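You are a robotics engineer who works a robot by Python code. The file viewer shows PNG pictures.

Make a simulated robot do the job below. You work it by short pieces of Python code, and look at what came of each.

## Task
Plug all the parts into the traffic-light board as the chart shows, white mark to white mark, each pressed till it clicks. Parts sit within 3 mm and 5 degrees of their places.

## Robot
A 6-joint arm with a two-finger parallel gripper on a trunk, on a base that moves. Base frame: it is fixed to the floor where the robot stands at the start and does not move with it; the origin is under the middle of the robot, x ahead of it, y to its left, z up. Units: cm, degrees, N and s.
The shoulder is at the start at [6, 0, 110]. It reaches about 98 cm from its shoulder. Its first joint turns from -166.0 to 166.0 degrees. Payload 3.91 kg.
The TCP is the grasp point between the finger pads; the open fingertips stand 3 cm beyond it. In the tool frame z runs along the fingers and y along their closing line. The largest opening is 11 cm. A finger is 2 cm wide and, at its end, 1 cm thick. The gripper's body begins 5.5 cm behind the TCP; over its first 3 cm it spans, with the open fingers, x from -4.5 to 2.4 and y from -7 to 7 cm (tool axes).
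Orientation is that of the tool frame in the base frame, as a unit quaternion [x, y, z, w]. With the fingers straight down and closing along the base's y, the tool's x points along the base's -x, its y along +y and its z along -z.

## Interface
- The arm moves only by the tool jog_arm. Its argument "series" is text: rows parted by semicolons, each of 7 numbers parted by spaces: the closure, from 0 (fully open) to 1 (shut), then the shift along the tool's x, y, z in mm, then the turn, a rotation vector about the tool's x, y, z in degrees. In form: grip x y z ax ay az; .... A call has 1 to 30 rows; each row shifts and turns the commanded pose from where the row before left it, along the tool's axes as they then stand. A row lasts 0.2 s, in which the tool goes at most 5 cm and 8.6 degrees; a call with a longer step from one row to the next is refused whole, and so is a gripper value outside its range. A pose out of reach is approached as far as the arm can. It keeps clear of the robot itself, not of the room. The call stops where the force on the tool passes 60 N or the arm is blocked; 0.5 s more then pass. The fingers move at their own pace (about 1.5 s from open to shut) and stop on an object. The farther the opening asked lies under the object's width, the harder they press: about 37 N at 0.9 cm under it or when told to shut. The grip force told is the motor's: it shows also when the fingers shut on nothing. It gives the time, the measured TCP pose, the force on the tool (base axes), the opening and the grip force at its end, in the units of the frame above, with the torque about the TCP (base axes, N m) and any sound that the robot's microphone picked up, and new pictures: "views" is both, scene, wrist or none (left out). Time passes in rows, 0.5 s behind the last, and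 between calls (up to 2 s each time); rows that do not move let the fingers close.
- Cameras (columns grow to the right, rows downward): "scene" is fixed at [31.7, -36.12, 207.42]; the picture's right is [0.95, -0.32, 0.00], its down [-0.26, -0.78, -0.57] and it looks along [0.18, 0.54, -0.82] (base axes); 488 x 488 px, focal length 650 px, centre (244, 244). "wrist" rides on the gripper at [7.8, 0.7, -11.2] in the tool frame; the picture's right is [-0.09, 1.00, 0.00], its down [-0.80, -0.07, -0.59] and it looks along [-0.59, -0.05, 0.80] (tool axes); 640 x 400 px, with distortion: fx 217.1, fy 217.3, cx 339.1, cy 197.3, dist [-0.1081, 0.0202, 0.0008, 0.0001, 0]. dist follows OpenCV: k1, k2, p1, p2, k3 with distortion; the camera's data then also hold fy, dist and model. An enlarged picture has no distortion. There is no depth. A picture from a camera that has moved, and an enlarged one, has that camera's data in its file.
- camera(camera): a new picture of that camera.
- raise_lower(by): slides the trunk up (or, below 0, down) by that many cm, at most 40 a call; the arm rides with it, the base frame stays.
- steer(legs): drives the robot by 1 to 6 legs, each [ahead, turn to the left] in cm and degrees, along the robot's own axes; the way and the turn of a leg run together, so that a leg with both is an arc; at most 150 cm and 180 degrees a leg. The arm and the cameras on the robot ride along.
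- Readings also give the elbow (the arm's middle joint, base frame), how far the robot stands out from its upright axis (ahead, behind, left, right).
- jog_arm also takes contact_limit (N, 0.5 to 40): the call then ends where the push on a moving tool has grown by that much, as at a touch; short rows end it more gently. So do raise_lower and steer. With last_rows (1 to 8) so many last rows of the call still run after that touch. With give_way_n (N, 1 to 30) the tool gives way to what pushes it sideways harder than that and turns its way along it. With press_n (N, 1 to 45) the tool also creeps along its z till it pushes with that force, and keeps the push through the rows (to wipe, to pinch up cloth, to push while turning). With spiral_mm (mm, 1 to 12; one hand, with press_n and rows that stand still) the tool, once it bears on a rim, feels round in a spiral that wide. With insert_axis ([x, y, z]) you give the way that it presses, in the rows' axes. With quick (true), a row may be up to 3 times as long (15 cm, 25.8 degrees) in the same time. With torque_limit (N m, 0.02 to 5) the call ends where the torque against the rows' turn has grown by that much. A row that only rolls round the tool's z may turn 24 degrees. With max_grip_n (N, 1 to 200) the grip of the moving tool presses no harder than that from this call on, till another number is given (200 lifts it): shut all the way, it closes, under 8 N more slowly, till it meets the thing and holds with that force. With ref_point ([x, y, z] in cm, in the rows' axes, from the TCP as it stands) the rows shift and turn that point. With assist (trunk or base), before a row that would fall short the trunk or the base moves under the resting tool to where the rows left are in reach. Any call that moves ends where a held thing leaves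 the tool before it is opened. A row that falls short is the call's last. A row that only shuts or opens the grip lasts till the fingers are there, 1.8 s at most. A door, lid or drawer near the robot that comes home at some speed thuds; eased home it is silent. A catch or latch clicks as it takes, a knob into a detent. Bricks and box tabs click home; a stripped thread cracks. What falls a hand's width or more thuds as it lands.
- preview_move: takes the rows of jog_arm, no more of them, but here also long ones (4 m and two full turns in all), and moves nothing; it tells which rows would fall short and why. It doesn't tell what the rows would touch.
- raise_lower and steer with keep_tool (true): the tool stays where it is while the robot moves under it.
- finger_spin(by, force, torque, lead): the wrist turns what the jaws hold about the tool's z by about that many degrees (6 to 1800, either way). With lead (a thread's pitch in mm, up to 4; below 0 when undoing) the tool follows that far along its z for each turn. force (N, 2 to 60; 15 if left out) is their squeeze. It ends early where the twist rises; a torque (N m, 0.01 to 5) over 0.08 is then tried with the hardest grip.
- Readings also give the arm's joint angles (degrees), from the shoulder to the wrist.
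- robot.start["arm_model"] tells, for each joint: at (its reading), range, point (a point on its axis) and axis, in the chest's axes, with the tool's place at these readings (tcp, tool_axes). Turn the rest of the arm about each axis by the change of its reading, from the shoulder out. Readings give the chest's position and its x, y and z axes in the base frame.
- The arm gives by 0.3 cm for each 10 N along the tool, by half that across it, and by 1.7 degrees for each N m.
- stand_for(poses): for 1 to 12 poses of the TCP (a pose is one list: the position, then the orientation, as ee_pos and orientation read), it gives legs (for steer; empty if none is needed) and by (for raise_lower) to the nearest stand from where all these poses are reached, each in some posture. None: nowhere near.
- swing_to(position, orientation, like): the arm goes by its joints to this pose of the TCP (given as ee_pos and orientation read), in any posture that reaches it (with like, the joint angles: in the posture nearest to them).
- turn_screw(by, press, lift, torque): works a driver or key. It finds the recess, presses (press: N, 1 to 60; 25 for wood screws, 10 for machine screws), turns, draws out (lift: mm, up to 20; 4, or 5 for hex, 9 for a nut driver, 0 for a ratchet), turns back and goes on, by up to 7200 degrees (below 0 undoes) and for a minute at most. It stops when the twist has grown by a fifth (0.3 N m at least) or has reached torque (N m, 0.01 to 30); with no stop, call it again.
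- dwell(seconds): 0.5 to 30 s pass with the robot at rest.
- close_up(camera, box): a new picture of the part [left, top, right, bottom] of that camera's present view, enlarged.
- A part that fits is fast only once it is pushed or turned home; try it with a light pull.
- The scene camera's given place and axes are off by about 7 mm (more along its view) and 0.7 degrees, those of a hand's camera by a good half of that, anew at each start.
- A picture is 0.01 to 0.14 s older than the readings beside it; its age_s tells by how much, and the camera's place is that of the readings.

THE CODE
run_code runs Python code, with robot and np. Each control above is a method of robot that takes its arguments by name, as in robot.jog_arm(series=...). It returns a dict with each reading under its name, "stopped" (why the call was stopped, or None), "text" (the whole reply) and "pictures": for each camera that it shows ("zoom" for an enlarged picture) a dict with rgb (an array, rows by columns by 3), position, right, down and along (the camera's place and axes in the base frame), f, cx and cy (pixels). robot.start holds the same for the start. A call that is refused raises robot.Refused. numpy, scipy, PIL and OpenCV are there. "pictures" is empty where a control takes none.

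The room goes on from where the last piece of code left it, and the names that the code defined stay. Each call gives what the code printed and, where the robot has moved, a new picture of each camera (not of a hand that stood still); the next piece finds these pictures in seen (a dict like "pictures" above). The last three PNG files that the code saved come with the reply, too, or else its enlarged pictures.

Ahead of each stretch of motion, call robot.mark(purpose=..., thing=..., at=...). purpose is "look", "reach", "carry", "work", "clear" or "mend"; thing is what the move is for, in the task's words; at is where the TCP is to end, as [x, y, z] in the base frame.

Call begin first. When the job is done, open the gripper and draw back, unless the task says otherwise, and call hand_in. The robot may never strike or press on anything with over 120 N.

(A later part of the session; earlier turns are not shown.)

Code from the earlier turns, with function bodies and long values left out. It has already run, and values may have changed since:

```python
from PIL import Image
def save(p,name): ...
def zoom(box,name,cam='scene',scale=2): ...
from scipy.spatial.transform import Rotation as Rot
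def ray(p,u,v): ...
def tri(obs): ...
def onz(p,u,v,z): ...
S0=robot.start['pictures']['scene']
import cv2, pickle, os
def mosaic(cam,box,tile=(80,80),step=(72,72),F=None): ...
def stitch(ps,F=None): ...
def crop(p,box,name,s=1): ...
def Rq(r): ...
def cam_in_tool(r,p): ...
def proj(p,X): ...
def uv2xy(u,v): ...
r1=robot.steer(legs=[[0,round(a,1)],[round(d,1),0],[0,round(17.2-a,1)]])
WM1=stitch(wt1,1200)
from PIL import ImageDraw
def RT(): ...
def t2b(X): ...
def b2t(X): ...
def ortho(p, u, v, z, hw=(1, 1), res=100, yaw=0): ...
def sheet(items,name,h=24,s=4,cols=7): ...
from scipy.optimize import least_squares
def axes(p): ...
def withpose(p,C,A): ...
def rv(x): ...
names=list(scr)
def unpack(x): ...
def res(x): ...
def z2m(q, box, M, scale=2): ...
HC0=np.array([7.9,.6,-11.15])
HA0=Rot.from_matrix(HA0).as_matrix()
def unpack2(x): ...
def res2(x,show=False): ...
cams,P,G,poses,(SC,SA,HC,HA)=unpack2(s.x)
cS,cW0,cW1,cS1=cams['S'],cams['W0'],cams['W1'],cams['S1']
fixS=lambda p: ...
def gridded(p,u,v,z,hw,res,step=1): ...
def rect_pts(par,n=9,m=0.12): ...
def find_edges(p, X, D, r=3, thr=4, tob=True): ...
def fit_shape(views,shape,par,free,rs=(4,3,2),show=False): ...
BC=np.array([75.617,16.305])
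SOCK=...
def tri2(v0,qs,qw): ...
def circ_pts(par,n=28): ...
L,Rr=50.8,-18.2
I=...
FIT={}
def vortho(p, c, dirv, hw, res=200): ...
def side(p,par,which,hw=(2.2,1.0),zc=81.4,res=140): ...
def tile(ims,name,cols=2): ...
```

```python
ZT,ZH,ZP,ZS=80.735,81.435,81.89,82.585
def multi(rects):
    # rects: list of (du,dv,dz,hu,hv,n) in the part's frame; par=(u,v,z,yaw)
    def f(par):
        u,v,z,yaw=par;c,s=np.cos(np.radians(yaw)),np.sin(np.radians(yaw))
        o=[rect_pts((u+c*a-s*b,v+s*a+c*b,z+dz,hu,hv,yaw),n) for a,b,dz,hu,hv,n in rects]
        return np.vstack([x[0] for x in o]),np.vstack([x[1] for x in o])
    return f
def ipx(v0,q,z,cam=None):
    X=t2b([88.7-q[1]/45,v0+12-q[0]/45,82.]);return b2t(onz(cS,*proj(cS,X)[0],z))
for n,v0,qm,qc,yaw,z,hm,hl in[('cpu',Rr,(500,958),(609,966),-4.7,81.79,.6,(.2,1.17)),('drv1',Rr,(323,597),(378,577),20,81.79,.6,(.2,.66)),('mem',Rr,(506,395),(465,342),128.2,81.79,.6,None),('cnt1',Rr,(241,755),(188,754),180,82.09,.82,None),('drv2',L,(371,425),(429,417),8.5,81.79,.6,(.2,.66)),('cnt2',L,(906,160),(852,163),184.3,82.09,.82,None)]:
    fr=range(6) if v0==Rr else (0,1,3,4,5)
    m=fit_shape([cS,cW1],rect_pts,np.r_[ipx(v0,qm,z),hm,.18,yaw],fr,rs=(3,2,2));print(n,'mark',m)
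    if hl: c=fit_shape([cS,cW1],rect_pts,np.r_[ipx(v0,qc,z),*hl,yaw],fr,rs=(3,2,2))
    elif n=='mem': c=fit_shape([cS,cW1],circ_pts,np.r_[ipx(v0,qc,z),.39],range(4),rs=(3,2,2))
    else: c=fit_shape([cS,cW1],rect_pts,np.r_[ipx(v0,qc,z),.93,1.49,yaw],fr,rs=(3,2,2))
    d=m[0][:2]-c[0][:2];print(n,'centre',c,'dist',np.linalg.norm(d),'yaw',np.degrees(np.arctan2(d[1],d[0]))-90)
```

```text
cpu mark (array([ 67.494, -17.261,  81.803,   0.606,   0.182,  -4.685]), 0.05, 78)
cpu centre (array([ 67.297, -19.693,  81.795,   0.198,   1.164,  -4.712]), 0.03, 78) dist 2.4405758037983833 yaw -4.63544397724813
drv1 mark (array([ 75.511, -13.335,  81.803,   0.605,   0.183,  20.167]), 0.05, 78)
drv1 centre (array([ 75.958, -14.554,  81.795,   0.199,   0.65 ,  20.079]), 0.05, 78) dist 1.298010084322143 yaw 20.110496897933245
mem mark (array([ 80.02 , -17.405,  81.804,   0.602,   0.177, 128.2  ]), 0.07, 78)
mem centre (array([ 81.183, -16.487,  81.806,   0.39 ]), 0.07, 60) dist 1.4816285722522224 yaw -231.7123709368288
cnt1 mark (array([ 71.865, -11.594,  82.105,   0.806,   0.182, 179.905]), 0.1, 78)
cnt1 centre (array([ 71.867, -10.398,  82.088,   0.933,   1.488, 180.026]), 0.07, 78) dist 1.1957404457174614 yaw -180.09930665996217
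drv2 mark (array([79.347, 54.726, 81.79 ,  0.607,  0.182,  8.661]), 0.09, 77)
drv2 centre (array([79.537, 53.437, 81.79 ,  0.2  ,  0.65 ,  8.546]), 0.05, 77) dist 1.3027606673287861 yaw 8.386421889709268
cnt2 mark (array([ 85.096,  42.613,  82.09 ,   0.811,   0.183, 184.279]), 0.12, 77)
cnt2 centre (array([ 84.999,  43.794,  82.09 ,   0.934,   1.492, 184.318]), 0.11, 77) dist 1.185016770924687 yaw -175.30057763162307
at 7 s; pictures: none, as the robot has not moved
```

```python
TL=np.array([75.625,50.79]);TR=np.array([75.619,-18.182])
# pos, yaw (0 = mark to the left), half width, z of body bottom, z of top, socket
PART=dict(
 mem=dict(p=(81.183,-16.487),yaw=128.2,hw=.7,hl=1.8,zb=81.285,zt=81.79,s=(-2.2,0),name='memory'),
 cpu=dict(p=(67.297,-19.693),yaw=-4.68,hw=.7,hl=2.73,zb=81.285,zt=81.79,s=(2.8,0),name='CPU'),
 drv1=dict(p=(75.958,-14.554),yaw=20.1,hw=.7,hl=1.59,zb=81.285,zt=81.79,s=(2.8,-7.6),name='driver'),
 drv2=dict(p=(79.537,53.437),yaw=8.5,hw=.7,hl=1.59,zb=81.285,zt=81.79,s=(2.8,7.6),name='driver'),
 cnt1=dict(p=(71.867,-10.398),yaw=180,hw=.95,hl=1.5,zb=81.285,zt=82.09,s=(8,-5),name='count display'),
 cnt2=dict(p=(84.999,43.794),yaw=184.3,hw=.95,hl=1.5,zb=81.285,zt=82.09,s=(8,5),name='count display'),
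 fuse=dict(p=TR+(-9,7),yaw=0,hw=.6,zb=81.435,zt=83.02,s=(-7.6,-2.6),name='fuse'),
 grnR=dict(p=TR+(-9,-7),yaw=0,hw=.73,zb=81.435,zt=82.5,s=(-.8,-14),name='green lamp'),
 yelR=dict(p=TR+(-3,-7),yaw=0,hw=.73,zb=81.435,zt=82.5,s=(3.6,-14),name='yellow lamp'),
 yelL=dict(p=TR+(3,-7),yaw=0,hw=.73,zb=81.435,zt=82.5,s=(3.6,14),name='yellow lamp'),
 knob1=dict(p=(77.87,-21.291),yaw=0,hw=1.07,zb=80.735,zt=82.52,s=(-7,-14),name='knob'),
 knob2=dict(p=(78.9,48.5),yaw=0,hw=1.07,zb=80.735,zt=82.52,s=(-7,14),name='knob'),
 snd=dict(p=TL+(3,-7),yaw=0,hw=1.08,zb=81.435,zt=82.6,s=(-7.6,2.6),name='sounder'),
 relR=dict(p=TL+(-3,-7),yaw=0,hw=1.0,zb=81.435,zt=84.5,s=(-2.2,-7.6),name='relay'),
 relL=dict(p=TL+(-3,7),yaw=0,hw=1.0,zb=81.435,zt=84.5,s=(-2.2,7.6),name='relay'),
 capR=dict(p=TL+(-9,-7),yaw=0,hw=.8,zb=81.435,zt=84.0,s=(-7.6,-8),name='cap'),
 capL=dict(p=TL+(-9,0),yaw=0,hw=.8,zb=81.435,zt=84.0,s=(-7.6,8),name='cap'),
 redR=dict(p=TL+(-9,7),yaw=0,hw=.73,zb=81.435,zt=82.5,s=(8,-14),name='red lamp'),
 redL=dict(p=TL+(9,7),yaw=0,hw=.73,zb=81.435,zt=82.5,s=(8,14),name='red lamp'),
 grnL=dict(p=TL+(9,0),yaw=0,hw=.73,zb=81.435,zt=82.5,s=(-.8,14),name='green lamp'))
for q in PART.values(): q['p']=np.array(q['p'],float);q['S']=BC+q['s']
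RES=40
def gray(a): return a.astype(np.float32).mean(2)
def hp(a): return cv2.GaussianBlur(a,(0,0),.8)-cv2.GaussianBlur(a,(0,0),8)
LM=[]
def addlm(u,v,z,hw,refs,tag,owner=None):
    t=sum(gray(ortho(p,u,v,z,hw,RES)) for p in refs)/len(refs);LM.append(dict(X=np.array([u,v,z]),hw=hw,t=cv2.GaussianBlur(t,(0,0),.7),tag=tag,owner=owner))
def ncc(a,b): a=a-a.mean();b=b-b.mean();return float((a*b).sum()/np.sqrt((a*a).sum()*(b*b).sum()+1e-9))
socks=[(BC[0]+a,BC[1]+b,hu,hv) for a,b,hu,hv in SOCK.values()]+[(BC[0]+8,BC[1]-14,.7,.52),(BC[0]-7,BC[1]+14,.85,.85),(BC[0]-7,BC[1]-14,.85,.85)]
for u in np.arange(64.9,86.6,.9):
    for v in np.arange(-.3,33.2,.9):
        if any(u>a-hu-.55 and u<a+hu+.95 and abs(v-b-.1)<hv+.85 for a,b,hu,hv in socks): continue
        if abs(abs(u-BC[0])-10.8)<.9 and min(abs(v-BC[1]-k) for k in(-16.8,0,16.8))<.9: continue
        A=gray(ortho(cS,u,v,ZP,(.5,.5),RES));B=gray(ortho(cW1,u,v,ZP,(.5,.5),RES))
        B_=cv2.GaussianBlur(B,(0,0),1);gy,gx=np.gradient(B_);ev=np.linalg.eigvalsh([[np.mean(gx*gx),np.mean(gx*gy)],[np.mean(gx*gy),np.mean(gy*gy)]])
        if ncc(cv2.GaussianBlur(A,(0,0),1),B_)>.9 and ev[0]>.6 and ev[0]>.12*ev[1]: addlm(u,v,ZP,(.5,.5),[cS,cW1],'pcb')
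for n in names:
    X=b2t(P[n]);addlm(*X,(.2,.2) if n[0]!='p' else (.125,.125),[cW1] if n in('tR1','w4','w1','p4','p1','pm','tL4') else [cS],'screw')
for c,hv in[(TR+(9,7),1.43),(TR+(3,7),2.07),(TR+(-3,0),1.69),(TR+(9,-7),2.83),(TL+(3,7),1.69),(TL+(-3,0),1.43)]:
    for sg in(1,-1): addlm(c[0],c[1]+sg*(hv-.45),ZH,(.95,.4),[cS,cW1],'holder')
print(len(LM))
def match(p,l,m):
    hw=l['hw'];A=cv2.GaussianBlur(gray(ortho(p,*l['X'],(hw[0]+m,hw[1]+m),RES)),(0,0),.7)
    c=cv2.matchTemplate(A,l['t'],cv2.TM_CCOEFF_NORMED);i,j=np.unravel_index(c.argmax(),c.shape)
    if i in(0,c.shape[0]-1) or j in(0,c.shape[1]-1): return None
    gy,gx=(c[i+1,j]-c[i-1,j])/2,(c[i,j+1]-c[i,j-1])/2
    H=np.array([[c[i+1,j]-2*c[i,j]+c[i-1,j],(c[i+1,j+1]-c[i+1,j-1]-c[i-1,j+1]+c[i-1,j-1])/4],[0,c[i,j+1]-2*c[i,j]+c[i,j-1]]]);H[1,0]=H[0,1]
    if np.linalg.det(H)<1e-7: return None
    d=-np.linalg.solve(H,[gy,gx])
    if np.abs(d).max()>1: return None
    return l['X']+[-(i+d[0]-(c.shape[0]-1)/2)/RES,-(j+d[1]-(c.shape[1]-1)/2)/RES,0],c[i,j]
def camof(p,T,R):  # tool pose in the table frame -> picture with pose
    return withpose(p,t2b(T+R@HC),RT()@R@HA)
EDGES=[(TR[0],TR[1],ZT,13,11.5,0),(TL[0],TL[1],ZT,13,11.5,0)]
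def seeable(p,T,R,X):
    d=(X-T)@R-HC   # tool axes from the camera; the gripper's body hides what lies beyond its rail
    q=proj(p,t2b(X));H,W=p['rgb'].shape[:2]
    return (q[:,0]>8)&(q[:,1]>8)&(q[:,0]<W-8)&(q[:,1]<H-8)&((t2b(X)-p['position'])@p['along']>3)&(-d[:,0]/d[:,2]<.98)
def locate(p,T0,R0,verbose=True,extra=None):
    T,R=T0.copy(),R0.copy();x=np.zeros(6);XL=np.array([l['X'] for l in LM])
    for m in(.35,.125):
        c=camof(p,T,R);vis=seeable(c,T,R,XL);Xs=[];qs=[];ws=[]
        for l,ok in zip(LM,vis):
            if not ok or np.linalg.norm(l['X']-T)>32: continue
            o=match(c,l,m)
            if o and o[1]>.8: Xs.append(l['X']);qs.append(proj(c,t2b(o[0]))[0]);ws.append(1 if l['tag']!='holder' else .5)
        Xs=np.array(Xs).reshape(-1,3);qs=np.array(qs).reshape(-1,2);ws=np.array(ws)
        XE,DE=[np.vstack(a) for a in zip(*[rect_pts(e,40,.02) for e in EDGES])]
        v_=seeable(c,T,R,XE)&(np.linalg.norm(XE-T,axis=1)<28);XE,DE=XE[v_],DE[v_]
        if extra is not None: XE=np.vstack([XE,extra[0]]);DE=np.vstack([DE,extra[1]])
        if len(XE): e,n,mk=find_edges(c,XE,DE,(7 if m>.2 else 2.5)*p['f']/650);XE,e,n=XE[mk],e[mk],n[mk]
        sc=650/p['f']
        def f(x,raw=False):
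            c=camof(p,T0+x[:3],rv(x[3:])@R0)
            a=((proj(c,t2b(Xs))-qs)*ws[:,None]).ravel()*sc if len(Xs) else np.zeros(0)
            b=((proj(c,t2b(XE))-e)*n).sum(1)*sc*.6 if len(XE) else np.zeros(0)
            if raw: return a,b
            return np.r_[a/.3,b/.3,x[:3]/.15,x[3:]/.25]
        s=least_squares(f,x,loss='cauchy' if m<.2 else 'soft_l1');x=s.x;T,R=T0+x[:3],rv(x[3:])@R0
    a,b=f(x,True);sd=np.sqrt(np.diag(np.linalg.inv(s.jac.T@s.jac)))
    if verbose: print('  locate: d',x,'n',len(Xs),len(XE),'res %.2f %.2f'%(np.median(np.abs(a)) if len(a) else -1,np.median(np.abs(b)) if len(b) else -1),'sd',sd[:3])
    return T,R
def rd(r): return b2t(r['ee_pos']),RT().T@Rq(r)
def Rpsi(psi):
    c,s=np.cos(np.radians(psi)),np.sin(np.radians(psi));return np.array([[c,s,0],[s,-c,0],[0,0,-1.]])
def psi_of(R): return np.degrees(np.arctan2(R[1,0],R[0,0]))%360
def tilt_of(R): return np.degrees(R[:2,2])
import time;t=time.time()
V=locate(WM1,*rd(r1));print(V[0],psi_of(V[1]),tilt_of(V[1]),time.time()-t)
print(b2t(poses['1'][0]),psi_of(RT().T@poses['1'][1]))
```

```text
178
  locate: d [-0.056 -0.021  0.007 -0.047  0.002  0.002] n 153 0 res 0.04 -1.00 sd [0.013 0.013 0.005]
[ 72.692  18.173 105.927] 181.38790696955013 [-0.116 -0.032] 0.48894333839416504
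[ 72.704  18.165 105.933] 181.37966143682095
at 7 s; pictures: none, as the robot has not moved
```

```python
ST=dict(T=V[0],R=V[1],w=11.0,r=r1)
def clo(w): return float(np.clip(1-w/11.0,0,1))
def rows_from(Ts,Rs,ws):
    out=[]
    for k in range(1,len(Ts)):
        d=Rs[k-1].T@(Ts[k]-Ts[k-1])*10;a=np.degrees(Rot.from_matrix(Rs[k-1].T@Rs[k]).as_rotvec())
        out.append('%.4f %.3f %.3f %.3f %.3f %.3f %.3f'%(clo(ws[k]),*d,*a))
    return out
def rounded(pts,rad=4.):
    pts=[np.array(p,float) for p in pts];o=[pts[0]]
    for i in range(1,len(pts)-1):
        a,b,c=pts[i-1:i+2];la,lc=np.linalg.norm(a-b),np.linalg.norm(c-b)
        ra=min(rad*(1 if abs((a-b)[2])>.9*la else 2),la*(.6 if i==1 else .5));rc=min(rad*(1 if abs((c-b)[2])>.9*lc else 2),lc*(.6 if i==len(pts)-2 else .5))
        A,C=b+(a-b)/la*ra,b+(c-b)/lc*rc
        for t in np.linspace(0,1,25): o.append((1-t)**2*A+2*t*(1-t)*b+t*t*C)
    o.append(pts[-1]);o=np.array(o);s=np.r_[0,np.cumsum(np.linalg.norm(np.diff(o,axis=0),axis=1)+1e-9)];return o,s
def ease(t,a=.3):
    t=np.clip(t,0,1);v=1/(1-a)
    return np.where(t<a,v*t*t/(2*a),np.where(t>1-a,1-v*(1-t)**2/(2*a),v*(t-a/2)))
def plan(pts,psi,w=None,vmax=4.4,win=(0,1),wwin=(0,.6),nmin=3):
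    T0,R0=ST['T'],ST['R'];o,s=rounded([T0]+list(pts));p0=psi_of(R0);dpsi=psi-p0   # psi stays within 0..360, the turn passes by 180
    E=Rot.from_matrix(R0@Rpsi(p0).T).as_rotvec();w0=ST['w'];w=w0 if w is None else w
    for n in range(nmin,61):
        t=np.arange(n+1)/n;a=min(.45,3.5/n);ss=ease(t,a)*s[-1]
        Ts=np.c_[[np.interp(ss,s,o[:,i]) for i in range(3)]].T
        f=ease((t-win[0])/(win[1]-win[0]),min(.4,2./n))
        if np.diff(ss).max()<=vmax and np.abs(np.diff(f)*dpsi).max()<=8.4: break
    Rs=[Rot.from_rotvec(E*(1-k)).as_matrix()@Rpsi(p0+dpsi*k) for k in f];Rs[0]=R0
    ws=w0+(w-w0)*np.clip((t-wwin[0])/(wwin[1]-wwin[0]),0,1)
    return Ts,Rs,ws
def brief(r):
    T,R=rd(r);print('  t %.1f'%r['clock'],'read',T,'psi %.2f'%psi_of(R),'tilt',tilt_of(R),'F',b2t(r['force']),'M',b2t(r['moment']),'w',r['gripper_width'],'g',r['grasp_force'],'| stop:',r['stopped'])
    known=('clock','ee_pos','orientation','force:','moment','gripper_width','grasp_force','joint angles','elbow','trunk travel','robot x','stands out','chest')
    for l in r['text'].split('\n'):
        if not l.startswith(known): print('    >',l)
def run(Ts,Rs,ws,extra=(),**kw):
    rows=rows_from(Ts,Rs,ws)+list(extra)
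    for i in range(0,len(rows),30): r=robot.jog_arm(series='; '.join(rows[i:i+30]),**kw)
    ST.update(T=Ts[-1].copy(),R=Rs[-1].copy(),w=ws[-1],r=r);brief(r);return r
def mark(purpose,thing,T): robot.mark(purpose=purpose,thing=thing,at=[round(float(a),2) for a in t2b(T)])
LOG=[]
def look(extra=None,upd=True):
    ps=[robot.close_up(camera='wrist',box=[x,y,x+212,y+132])['pictures']['zoom'] for y in(0,112) for x in(40,232,424)]
    M=stitch(ps,650);Tr,Rr_=rd(ST['r'])
    T0=(Tr+ST['T'])/2 if np.linalg.norm(Tr-ST['T'])<.4 else Tr
    T,R=locate(M,T0,Rr_,extra=extra)
    Rc=RT().T@axes(M)@HA0.T;Tc=b2t(M['position'])-Rc@HC0
    print('  seen',T,'psi %.2f'%psi_of(R),'tilt',tilt_of(R),'| seen-plan',T-ST['T'],'%.2f'%((psi_of(R)-psi_of(ST['R'])+180)%360-180),'| seen-read',T-Tr,'| seen-cam',T-Tc)
    LOG.append(dict(T=T,R=R,Tp=ST['T'].copy(),Rp=ST['R'].copy(),r={k:v for k,v in ST['r'].items() if k!='pictures'},Tc=Tc,Rc=Rc))
    if upd: ST.update(T=T,R=R)
    ST['M']=camof(M,T,R);return ST['M']
def near(box=(280,105,386,171)):
    z=robot.close_up(camera='wrist',box=list(box))['pictures']['zoom'];return camof(z,LOG[-1]['T'],LOG[-1]['R'])
q=PART['mem'];G0=np.r_[q['p'],q['zb']+.08+3]
pl=plan([G0+[0,0,8],G0+[0,0,2.5]],q['yaw']+90,w=2.3,win=(0,.85),wwin=(0,.5))
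pv=robot.preview_move(series='; '.join(rows_from(*pl)));print(len(pl[0]),pv['text'])
mark('reach','memory',G0)
r=run(*pl);print(r['joint angles'])
M=look();N=near();save(M,'a.png');save(N,'b.png')
```

```text
15 every row is in reach
  t 10.2 read [ 81.059 -16.53   87.01 ] psi 218.19 tilt [ 0.022 -0.113] F [ 0.096 -0.028 -0.2  ] M [0.008 0.029 0.   ] w 2.32 g 0.0 | stop: None
    > joints allow a turn about the tool's z of: [240.0, -100.0]
[35.6, 49.5, 0.0, 90.1, -0.2, 40.5, -72.4]
  locate: d [ 0.001  0.009 -0.033 -0.108  0.171  0.003] n 18 82 res 0.22 0.03 sd [0.006 0.005 0.003]
  seen [ 81.122 -16.499  86.904] psi 218.20 tilt [-0.149 -0.221] | seen-plan [-0.061 -0.012  0.039] -0.00 | seen-read [ 0.063  0.031 -0.106] | seen-cam [ 0.281 -0.033 -0.02 ]
at 10 s; pictures: scene, wrist, b.png
```

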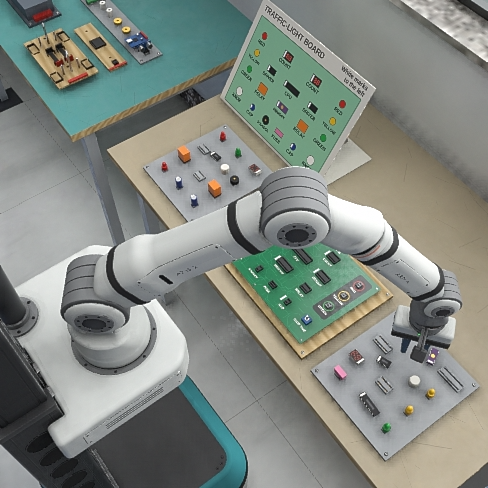

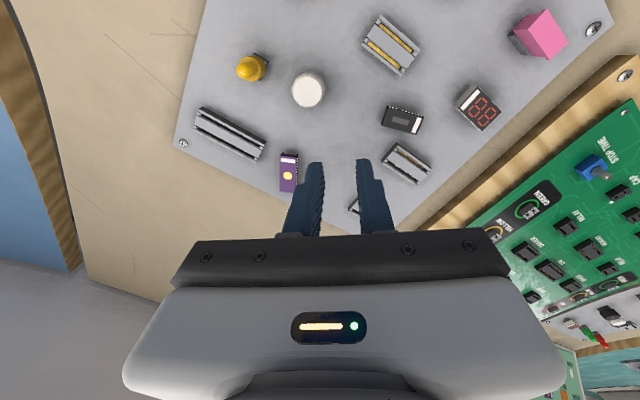

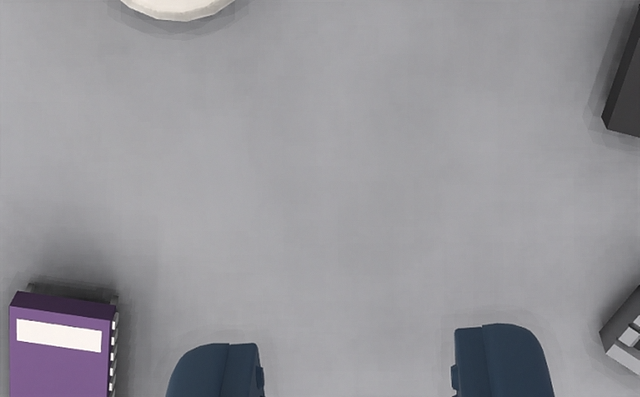

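```python
def smosaic(box=[136,112,488,472]): return fixS(stitch(mosaic('scene',box)))
S2=smosaic()
gridded(S2,75.7,-18.2,81.8,(13,12),45).save('a.png');gridded(M,75.7,-18.2,81.8,(13,12),45).save('b.png')
tile([gridded(S2,75.7,50.8,82,(13,12),25),gridded(cS,75.7,50.8,82,(13,12),25)],'c.png')
print(r['text'])
```

```text
clock: 10.2
ee_pos: [82.45, 6.77, 87.01]
orientation: [-0.457, 0.889, -0.001, 0.0]
force: [0.1, 0.0, -0.2]
moment: [0.0, 0.03, 0.0]
gripper_width: 2.32
grasp_force: 0.0
joint angles: [35.6, 49.5, 0.0, 90.1, -0.2, 40.5, -72.4]
elbow: [56.77, 14.9, 132.94]
joints allow a turn about the tool's z of: [240.0, -100.0]
trunk travel left (down, up): [-52.5, 8.5]
robot x, y, heading: [20.01, 23.36, 17.5]
stands out: [60.6, 26.0, 26.5, 41.2]
chest position: [19.98, 23.66, 109.89]
chest axes: [[0.9535, 0.3014, -0.0002], [-0.3014, 0.9535, -0.0001], [0.0001, 0.0001, 1.0]]
at 10 s; pictures: a.png, b.png, c.png
```

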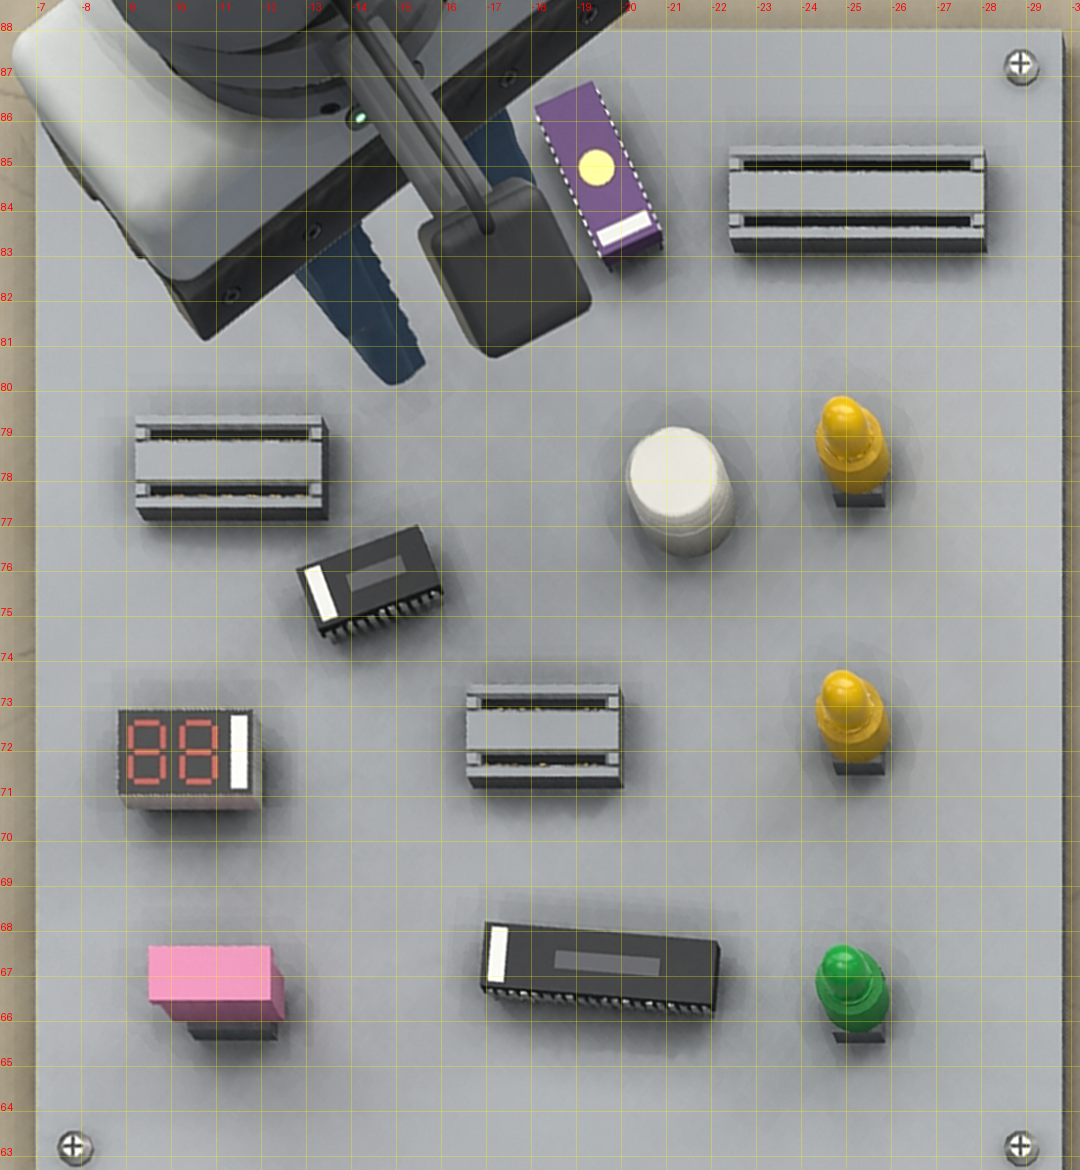

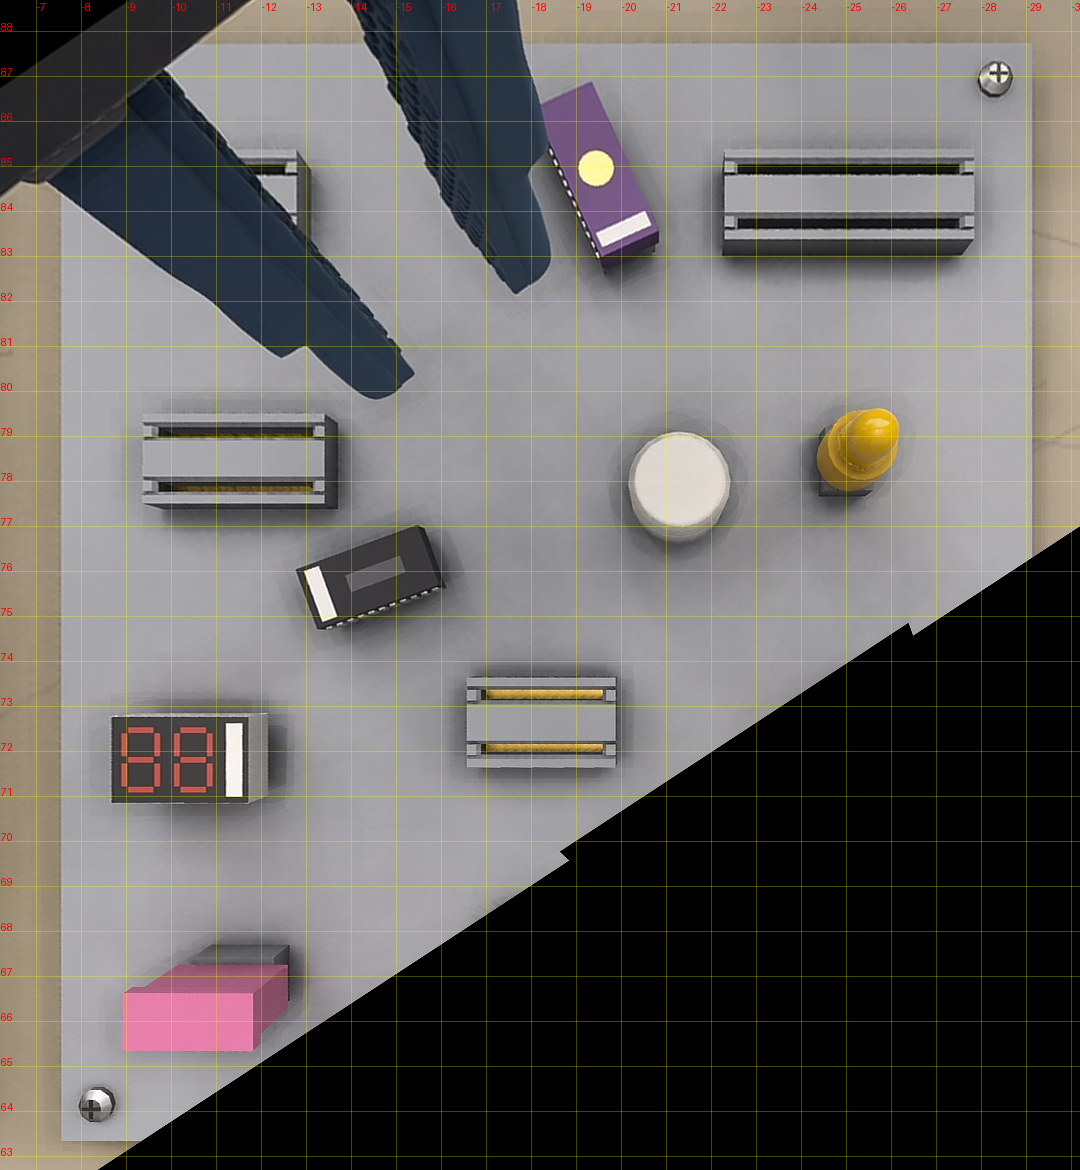

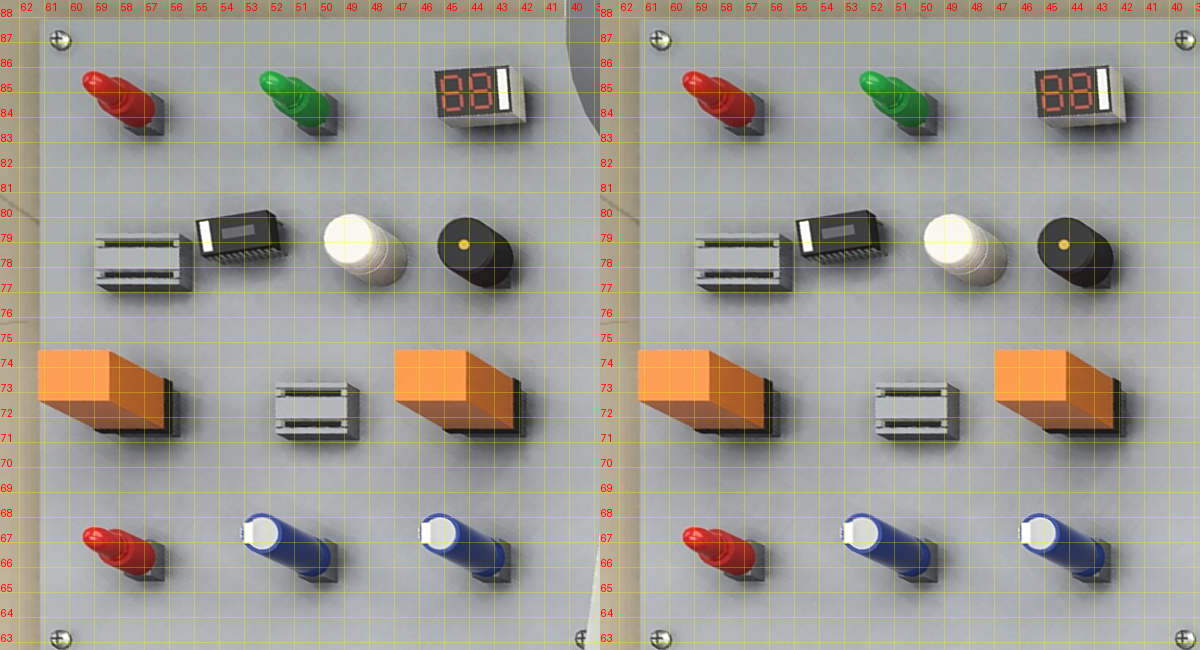

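```python
SH=dict(mem=[(0,1.482,.01,.603,.18,9)],cpu=[(0,2.44,.01,.605,.182,9),(0,0,0,.198,1.164,9)],drv1=[(0,1.3,.01,.605,.182,9),(0,0,0,.199,.65,9)],cnt1=[(0,1.192,.01,.808,.182,9),(0,0,0,.933,1.49,9)])
SH['drv2']=SH['drv1'];SH['cnt2']=SH['cnt1']
def shape_of(n):
    if n=='mem':
        def f(par):
            a=multi(SH[n])(par);b=circ_pts((*par[:2],par[2]+.01,.39));return np.vstack([a[0],b[0]]),np.vstack([a[1],b[1]])
        return f
    return multi(SH[n])
q=PART['mem']
par=fit_shape([S2,M],shape_of('mem'),[84.95,-19.43,81.79,114],range(4),rs=(4,3,2));print(par)
print(fit_shape([M],shape_of('mem'),par[0],(0,1,3),rs=(2,)),fit_shape([S2],shape_of('mem'),par[0],(0,1,3),rs=(2,)))
q['p']=par[0][:2];q['yaw']=par[0][3]
G0=np.r_[q['p'],q['zb']+.08+3]
mark('reach','memory',G0)
r=run(*plan([G0+[0,0,2.0]],q['yaw']+90,nmin=4))
M=look();N=near((280,125,386,191));save(N,'b.png')
print(fit_shape([M],shape_of('mem'),par[0],(0,1,3),rs=(4,3,2)))
```

```text
(array([ 85.024, -19.44 ,  81.689, 114.418]), 0.06, 132)
(array([ 85.022, -19.44 ,  81.689, 114.428]), 0.05, 67) (array([ 85.027, -19.44 ,  81.689, 114.415]), 0.06, 67)
  t 11.4 read [ 85.07  -19.498  86.27 ] psi 204.38 tilt [-0.139  0.335] F [ 0.576 -0.168  0.1  ] M [0.008 0.029 0.04 ] w 2.32 g 0.1 | stop: None
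    > joints allow a turn about the tool's z of: [230.0, -110.0]
  locate: d [ 0.046  0.054  0.034 -0.102  0.04   0.004] n 9 78 res 0.23 0.03 sd [0.008 0.01  0.006]
  seen [ 85.093 -19.415  86.352] psi 204.39 tilt [-0.178  0.233] | seen-plan [ 0.068  0.025 -0.013] -0.03 | seen-read [0.023 0.083 0.082] | seen-cam [0.227 0.051 0.045]
(array([ 85.007, -19.431,  81.689, 114.426]), 0.1, 67)
at 11 s; pictures: scene, wrist, b.png
```

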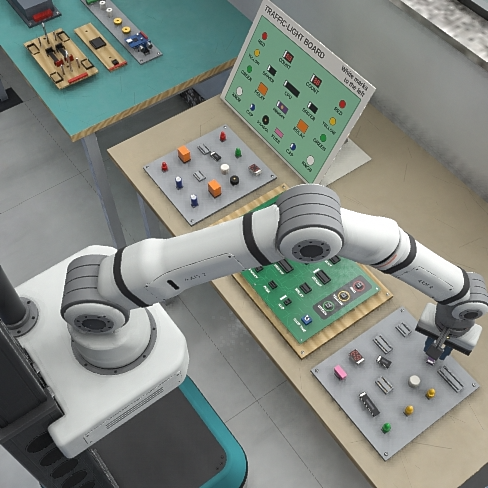

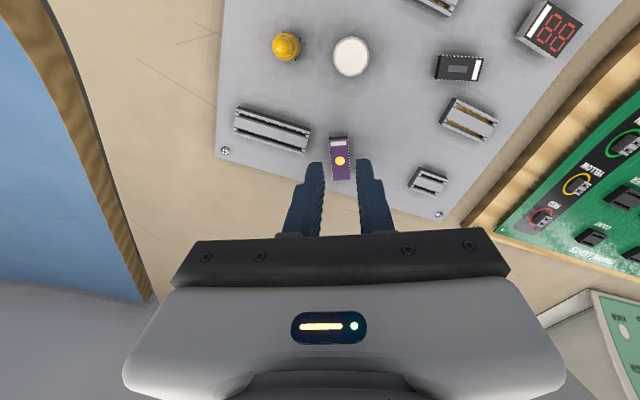

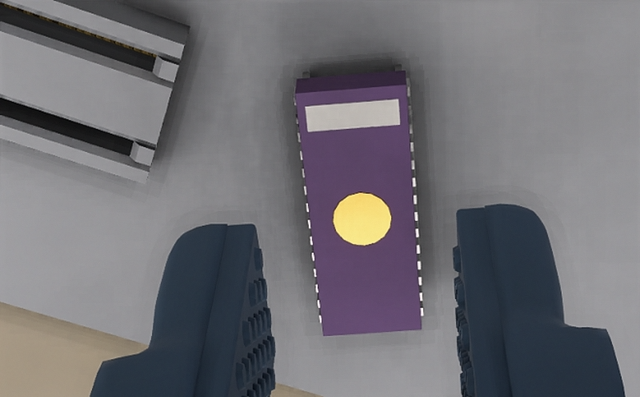

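```python
for z in(81.69,81.79):
    print(z,[fit_shape([p_],shape_of('mem'),[85.0,-19.43,z,114.4],(0,1,3),rs=(5,3,2)) for p_ in(N,M,S2)])
print(fit_shape([N],shape_of('mem'),[85.0,-19.43,81.74,114.4],range(4),rs=(5,3,2)))
print(fit_shape([N,S2],shape_of('mem'),[85.0,-19.43,81.74,114.4],range(4),rs=(5,3,2)))
print(fit_shape([M],shape_of('drv1'),[75.958,-14.554,81.795,20.1],range(4),rs=(5,3,2)))
print(fit_shape([M],shape_of('drv1'),[75.958,-14.554,81.795,20.1],(0,1,3),rs=(5,3,2)))
side(N,[85.0,-19.43,81.7,.7,1.8,114.4],'+v').save('a.png')
```

```text
81.69 [(array([ 85.004, -19.434,  81.69 , 114.364]), 0.12, 67), (array([ 85.006, -19.431,  81.69 , 114.427]), 0.1, 67), (array([ 85.026, -19.44 ,  81.69 , 114.418]), 0.06, 67)]
81.79 [(array([ 84.959, -19.45 ,  81.79 , 114.371]), 0.34, 67), (array([ 84.963, -19.446,  81.79 , 114.423]), 0.09, 67), (array([ 84.975, -19.459,  81.79 , 114.419]), 0.06, 67)]
(array([ 84.997, -19.437,  81.708, 114.365]), 0.14, 68)
(array([ 84.987, -19.442,  81.735, 114.377]), 0.27, 132)
(array([ 75.948, -14.496,  81.713,  20.077]), 0.08, 76)
(array([ 75.957, -14.538,  81.795,  20.061]), 0.14, 75)
at 11 s; pictures: a.png
```

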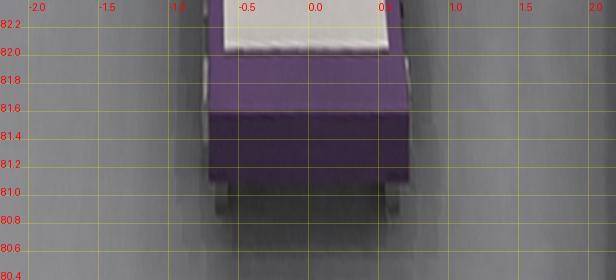

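```python
q['p']=np.array([84.962,-19.448]);q['yaw']=114.4
G0=np.r_[q['p'],q['zb']+.08+3]
mark('reach','memory',G0)
r=run(*plan([G0],q['yaw']+90,nmin=4),extra=['%.4f 0 0 0 0 0 0'%clo(2.3),'1 0 0 0 0 0 0']);ST['w']=0
M=look();N=near((286,115,392,181));save(N,'b.png')
par=fit_shape([N],shape_of('mem'),[*q['p'],81.79,114.4],(0,1,3),rs=(8,4,2));print(par)
print(fit_shape([N],shape_of('mem'),par[0],range(4),rs=(3,2)))
print((par[0][:3]-ST['T'])@ST['R'])
```

```text
t 13.2 read [ 84.909 -19.587  84.29 ] psi 204.38 tilt [0.343 0.024] F [ 0.204 -0.372  0.4  ] M [ 0.008 -0.044  0.01 ] w 1.3 g 37.0 | stop: None
    > mean force: [-0.01, 0.22, -0.18]
    > joints allow a turn about the tool's z of: [230.0, -110.0]
  locate: d [ 0.041  0.024  0.071 -0.115  0.081  0.022] n 7 62 res 0.31 0.05 sd [0.009 0.012 0.007]
  seen [ 84.976 -19.493  84.398] psi 204.41 tilt [ 0.261 -0.091] | seen-plan [ 0.014 -0.045  0.033] 0.01 | seen-read [0.068 0.094 0.108] | seen-cam [ 0.133 -0.011  0.017]
(array([ 84.99 , -19.504,  81.79 , 114.388]), 0.39, 67)
(array([ 85.025, -19.492,  81.724, 114.389]), 0.2, 68)
[ 0.001 -0.007  2.608]
at 13 s; pictures: scene, wrist, b.png
```

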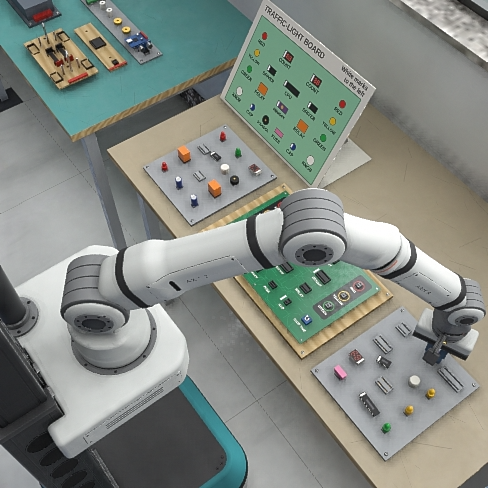

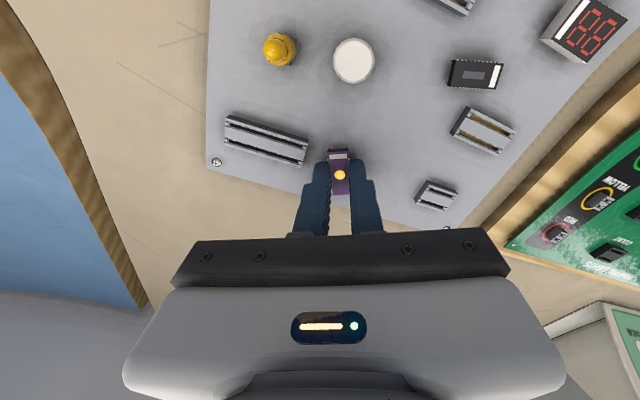

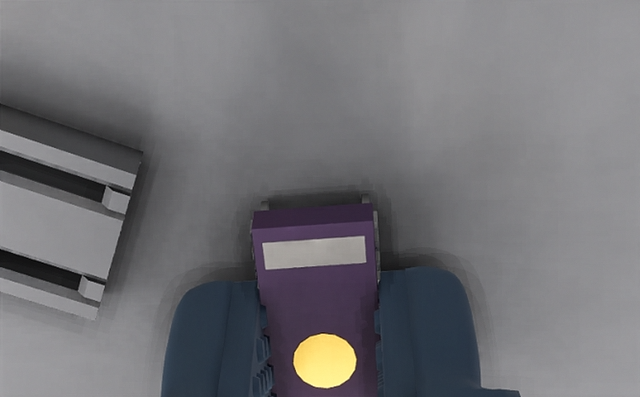

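```python
HOLD=dict(n='mem',H=(par[0][:3]-ST['T'])@ST['R'],dpsi=psi_of(ST['R'])-par[0][3])
def seat_pose():
    q=PART[HOLD['n']];psi=HOLD['dpsi']%360;zs=q.get('zs',ZS)
    return np.r_[q['S'],zs+q['zt']-q['zb']]-Rpsi(psi)@HOLD['H'],psi
def carry(h=1.3,zc=91.5):
    Tg,psi=seat_pose();mark('carry',PART[HOLD['n']]['name'],Tg);T=ST['T']
    return run(*plan([np.r_[T[:2],zc],np.r_[Tg[:2],zc],Tg+[0,0,h]],psi,win=(.15,.9)))
print(seat_pose())
r=carry();print(r['joint angles'])
M=look();N=near((286,115,392,181));save(N,'b.png')
X=ST['T']+ST['R']@HOLD['H']
p2=fit_shape([N],shape_of('mem'),[*X,psi_of(ST['R'])-HOLD['dpsi']],(0,1,3),rs=(8,4,2));print(p2,(p2[0][:3]-ST['T'])@ST['R'],p2[0][:2]-q['S'])
def szoom(X,name,half=20,s=2):
    c=(proj(fixS(S0),t2b(X))[0]);b=[int(c[0]-half),int(c[1]-half),int(c[0]+half),int(c[1]+half)]
    return fixS(zoom(b,name,'scene',s))
Z=szoom(X,'c.png')
```

```text
(array([73.424, 16.304, 85.698]), np.float64(90.01767792388156))
  t 17.8 read [73.322 16.194 86.94 ] psi 89.95 tilt [ 0.16  -0.023] F [ 1.124 -0.431 -0.5  ] M [0.006 0.019 0.01 ] w 1.3 g 36.6 | stop: None
    > joints allow a turn about the tool's z of: [80.0, -260.0]
[2.6, 34.0, 0.0, 126.4, 0.4, 19.5, 88.3]
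  locate: d [ 0.042  0.113 -0.053  0.279  0.039  0.07 ] n 78 0 res 0.12 -1.00 sd [0.003 0.003 0.003]
  seen [73.415 16.362 86.917] psi 90.02 tilt [0.121 0.256] | seen-plan [-0.009  0.058 -0.082] 0.00 | seen-read [ 0.093  0.168 -0.023] | seen-cam [ 0.088  0.225 -0.064]
(array([73.414, 16.369, 84.308,  0.004]), 0.29, 67) [-0.005 -0.006  2.608] [-0.003  0.064]
at 18 s; pictures: scene, wrist, b.png, c.png
```

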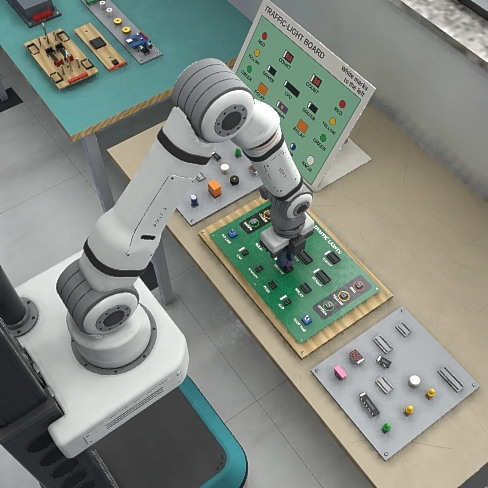

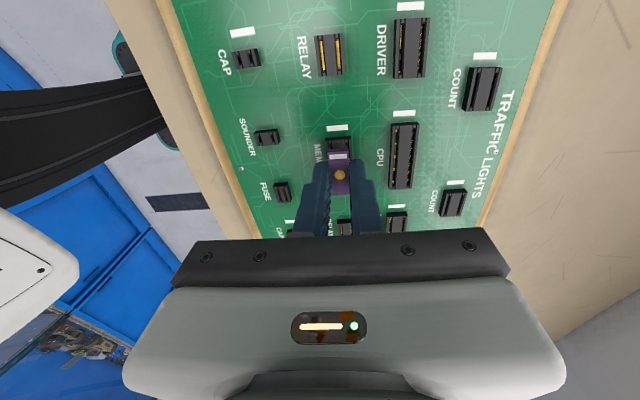

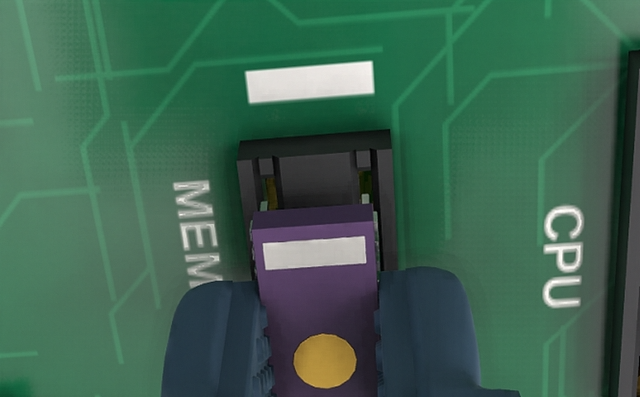

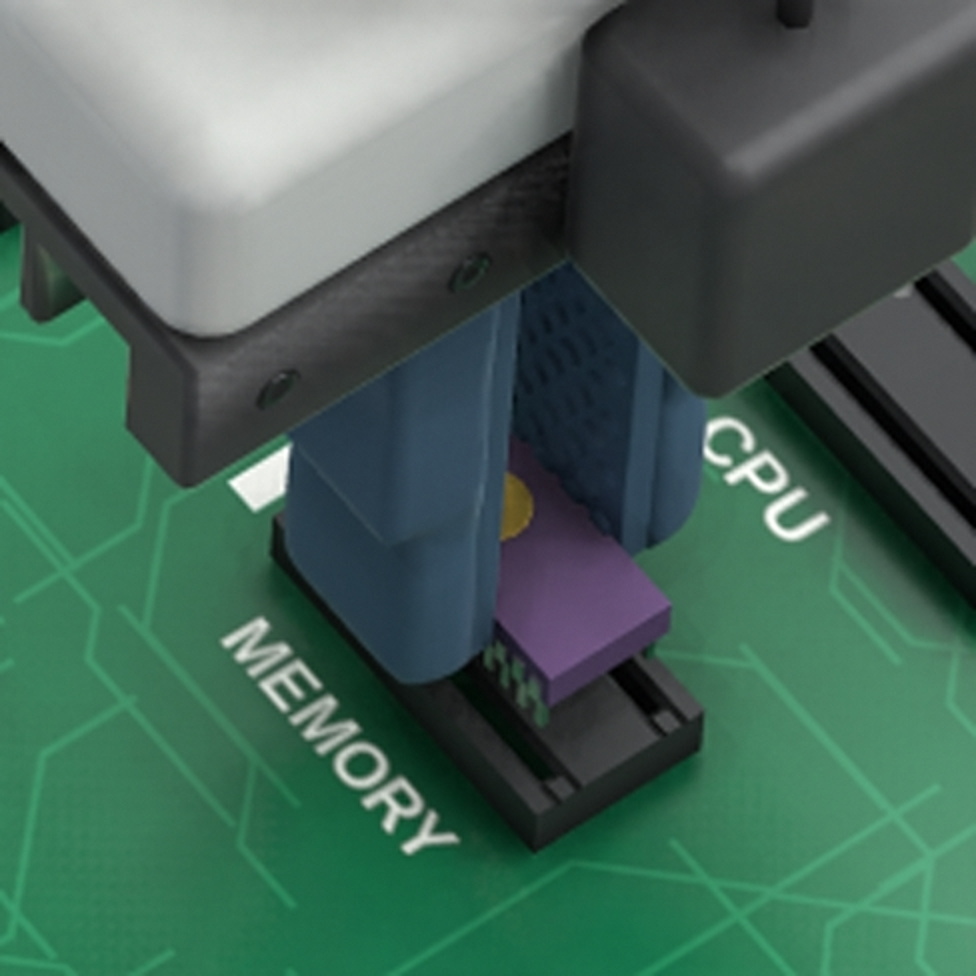

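```python
def overlay(p,polys,name,s=2):
    im=Image.fromarray(p['rgb']);im=im.resize((im.width*s,im.height*s),Image.BICUBIC);d=ImageDraw.Draw(im)
    for X in polys:
        k=proj(p,t2b(X))*s-.5;d.line([tuple(a) for a in k]+[tuple(k[0])],fill=(255,0,0))
    im.save(name)
def rectpoly(u,v,z,hu,hv,yaw=0):
    c,s=np.cos(np.radians(yaw)),np.sin(np.radians(yaw));return np.array([(u+c*a-s*b,v+s*a+c*b,z) for a,b in((hu,hv),(hu,-hv),(-hu,-hv),(-hu,hv))])
def circpoly(u,v,z,r): return circ_pts((u,v,z,r),40)[0]
hl=fit_shape([cS,cW1],rect_pts,[81.183,-16.487,81.79,.7,1.83,128.2],(3,4),rs=(2,2));print(hl)
c=p2[0]
pol=[rectpoly(*c[:3],.7,1.83,c[3]),circpoly(*c[:3],.39),rectpoly(*q['S'],ZS,.99,2.035)]
overlay(Z,pol,'a.png');overlay(N,pol,'b.png')
```

```text
(array([ 81.183, -16.487,  81.79 ,   0.695,   1.828, 128.2  ]), 0.2, 74)
at 18 s; pictures: a.png, b.png
```

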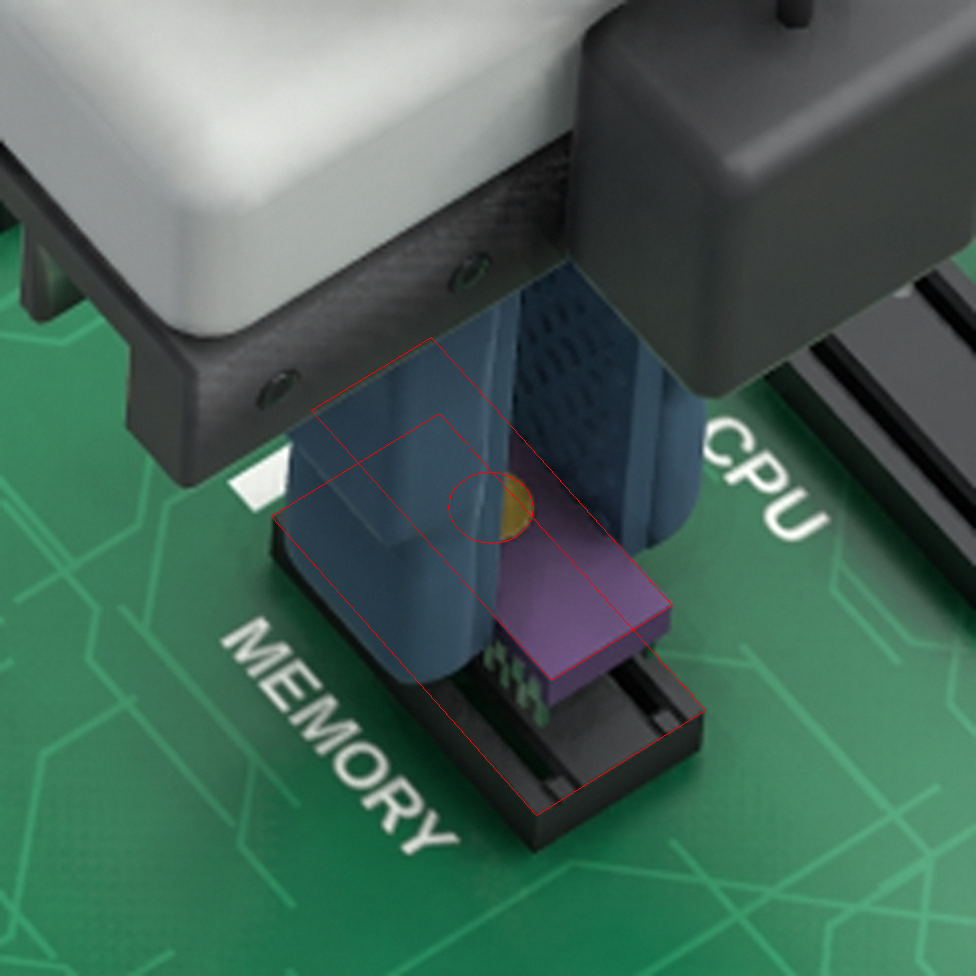

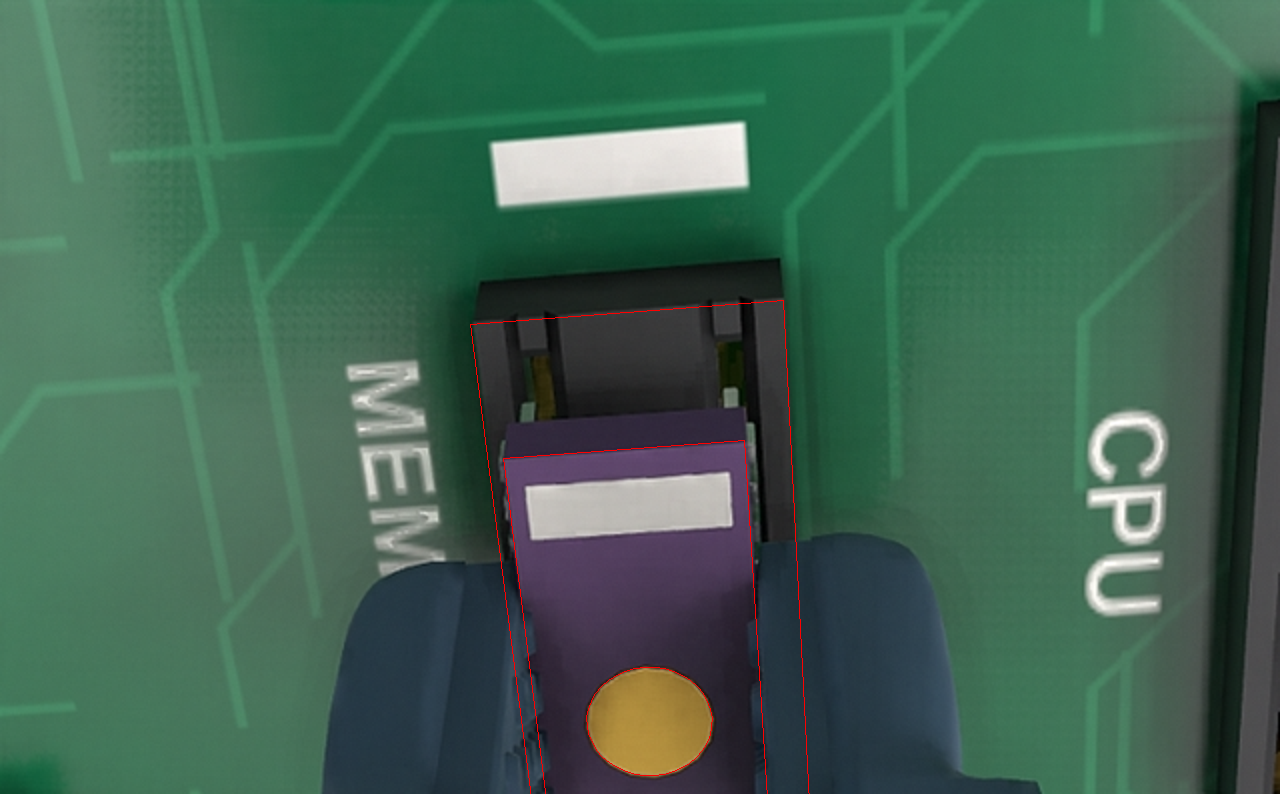

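```python
def insert(over=.45,limit=20,step=.3):
    Tg,psi=seat_pose();mark('work',PART[HOLD['n']]['name'],Tg);T=ST['T'];R=Rpsi(psi)
    z1=T[2]-.4;zs=np.linspace(z1,Tg[2]-over,int(np.ceil((z1-Tg[2]+over)/step))+1)
    Ts=np.array([T]+[np.r_[Tg[:2],z] for z in zs]);Rs=[ST['R']]+[R]*len(zs)
    r=run(Ts,Rs,[0]*len(Ts),contact_limit=limit);print('  seat',Tg);return r
r=insert()
M=look(upd=False);N=near((286,115,392,181));save(N,'b.png');Z=szoom(np.r_[q['S'],83],'c.png')
```

```text
t 19.3 read [73.388 16.206 85.71 ] psi 90.04 tilt [-0.183 -0.138] F [ 0.51   3.184 13.   ] M [ 0.052  0.037 -0.02 ] w 1.3 g 37.0 | stop: None
    > joints allow a turn about the tool's z of: [80.0, -260.0]
    > heard: snap
  seat [73.424 16.304 85.698]
  locate: d [ 0.046  0.109 -0.032  0.002 -0.122  0.051] n 78 0 res 0.14 -1.00 sd [0.002 0.002 0.003]
  seen [73.434 16.315 85.678] psi 90.09 tilt [-0.061 -0.136] | seen-plan [0.01  0.011 0.429] 0.07 | seen-read [ 0.046  0.109 -0.032] | seen-cam [0.271 0.212 0.029]
at 19 s; pictures: scene, wrist, b.png, c.png
```

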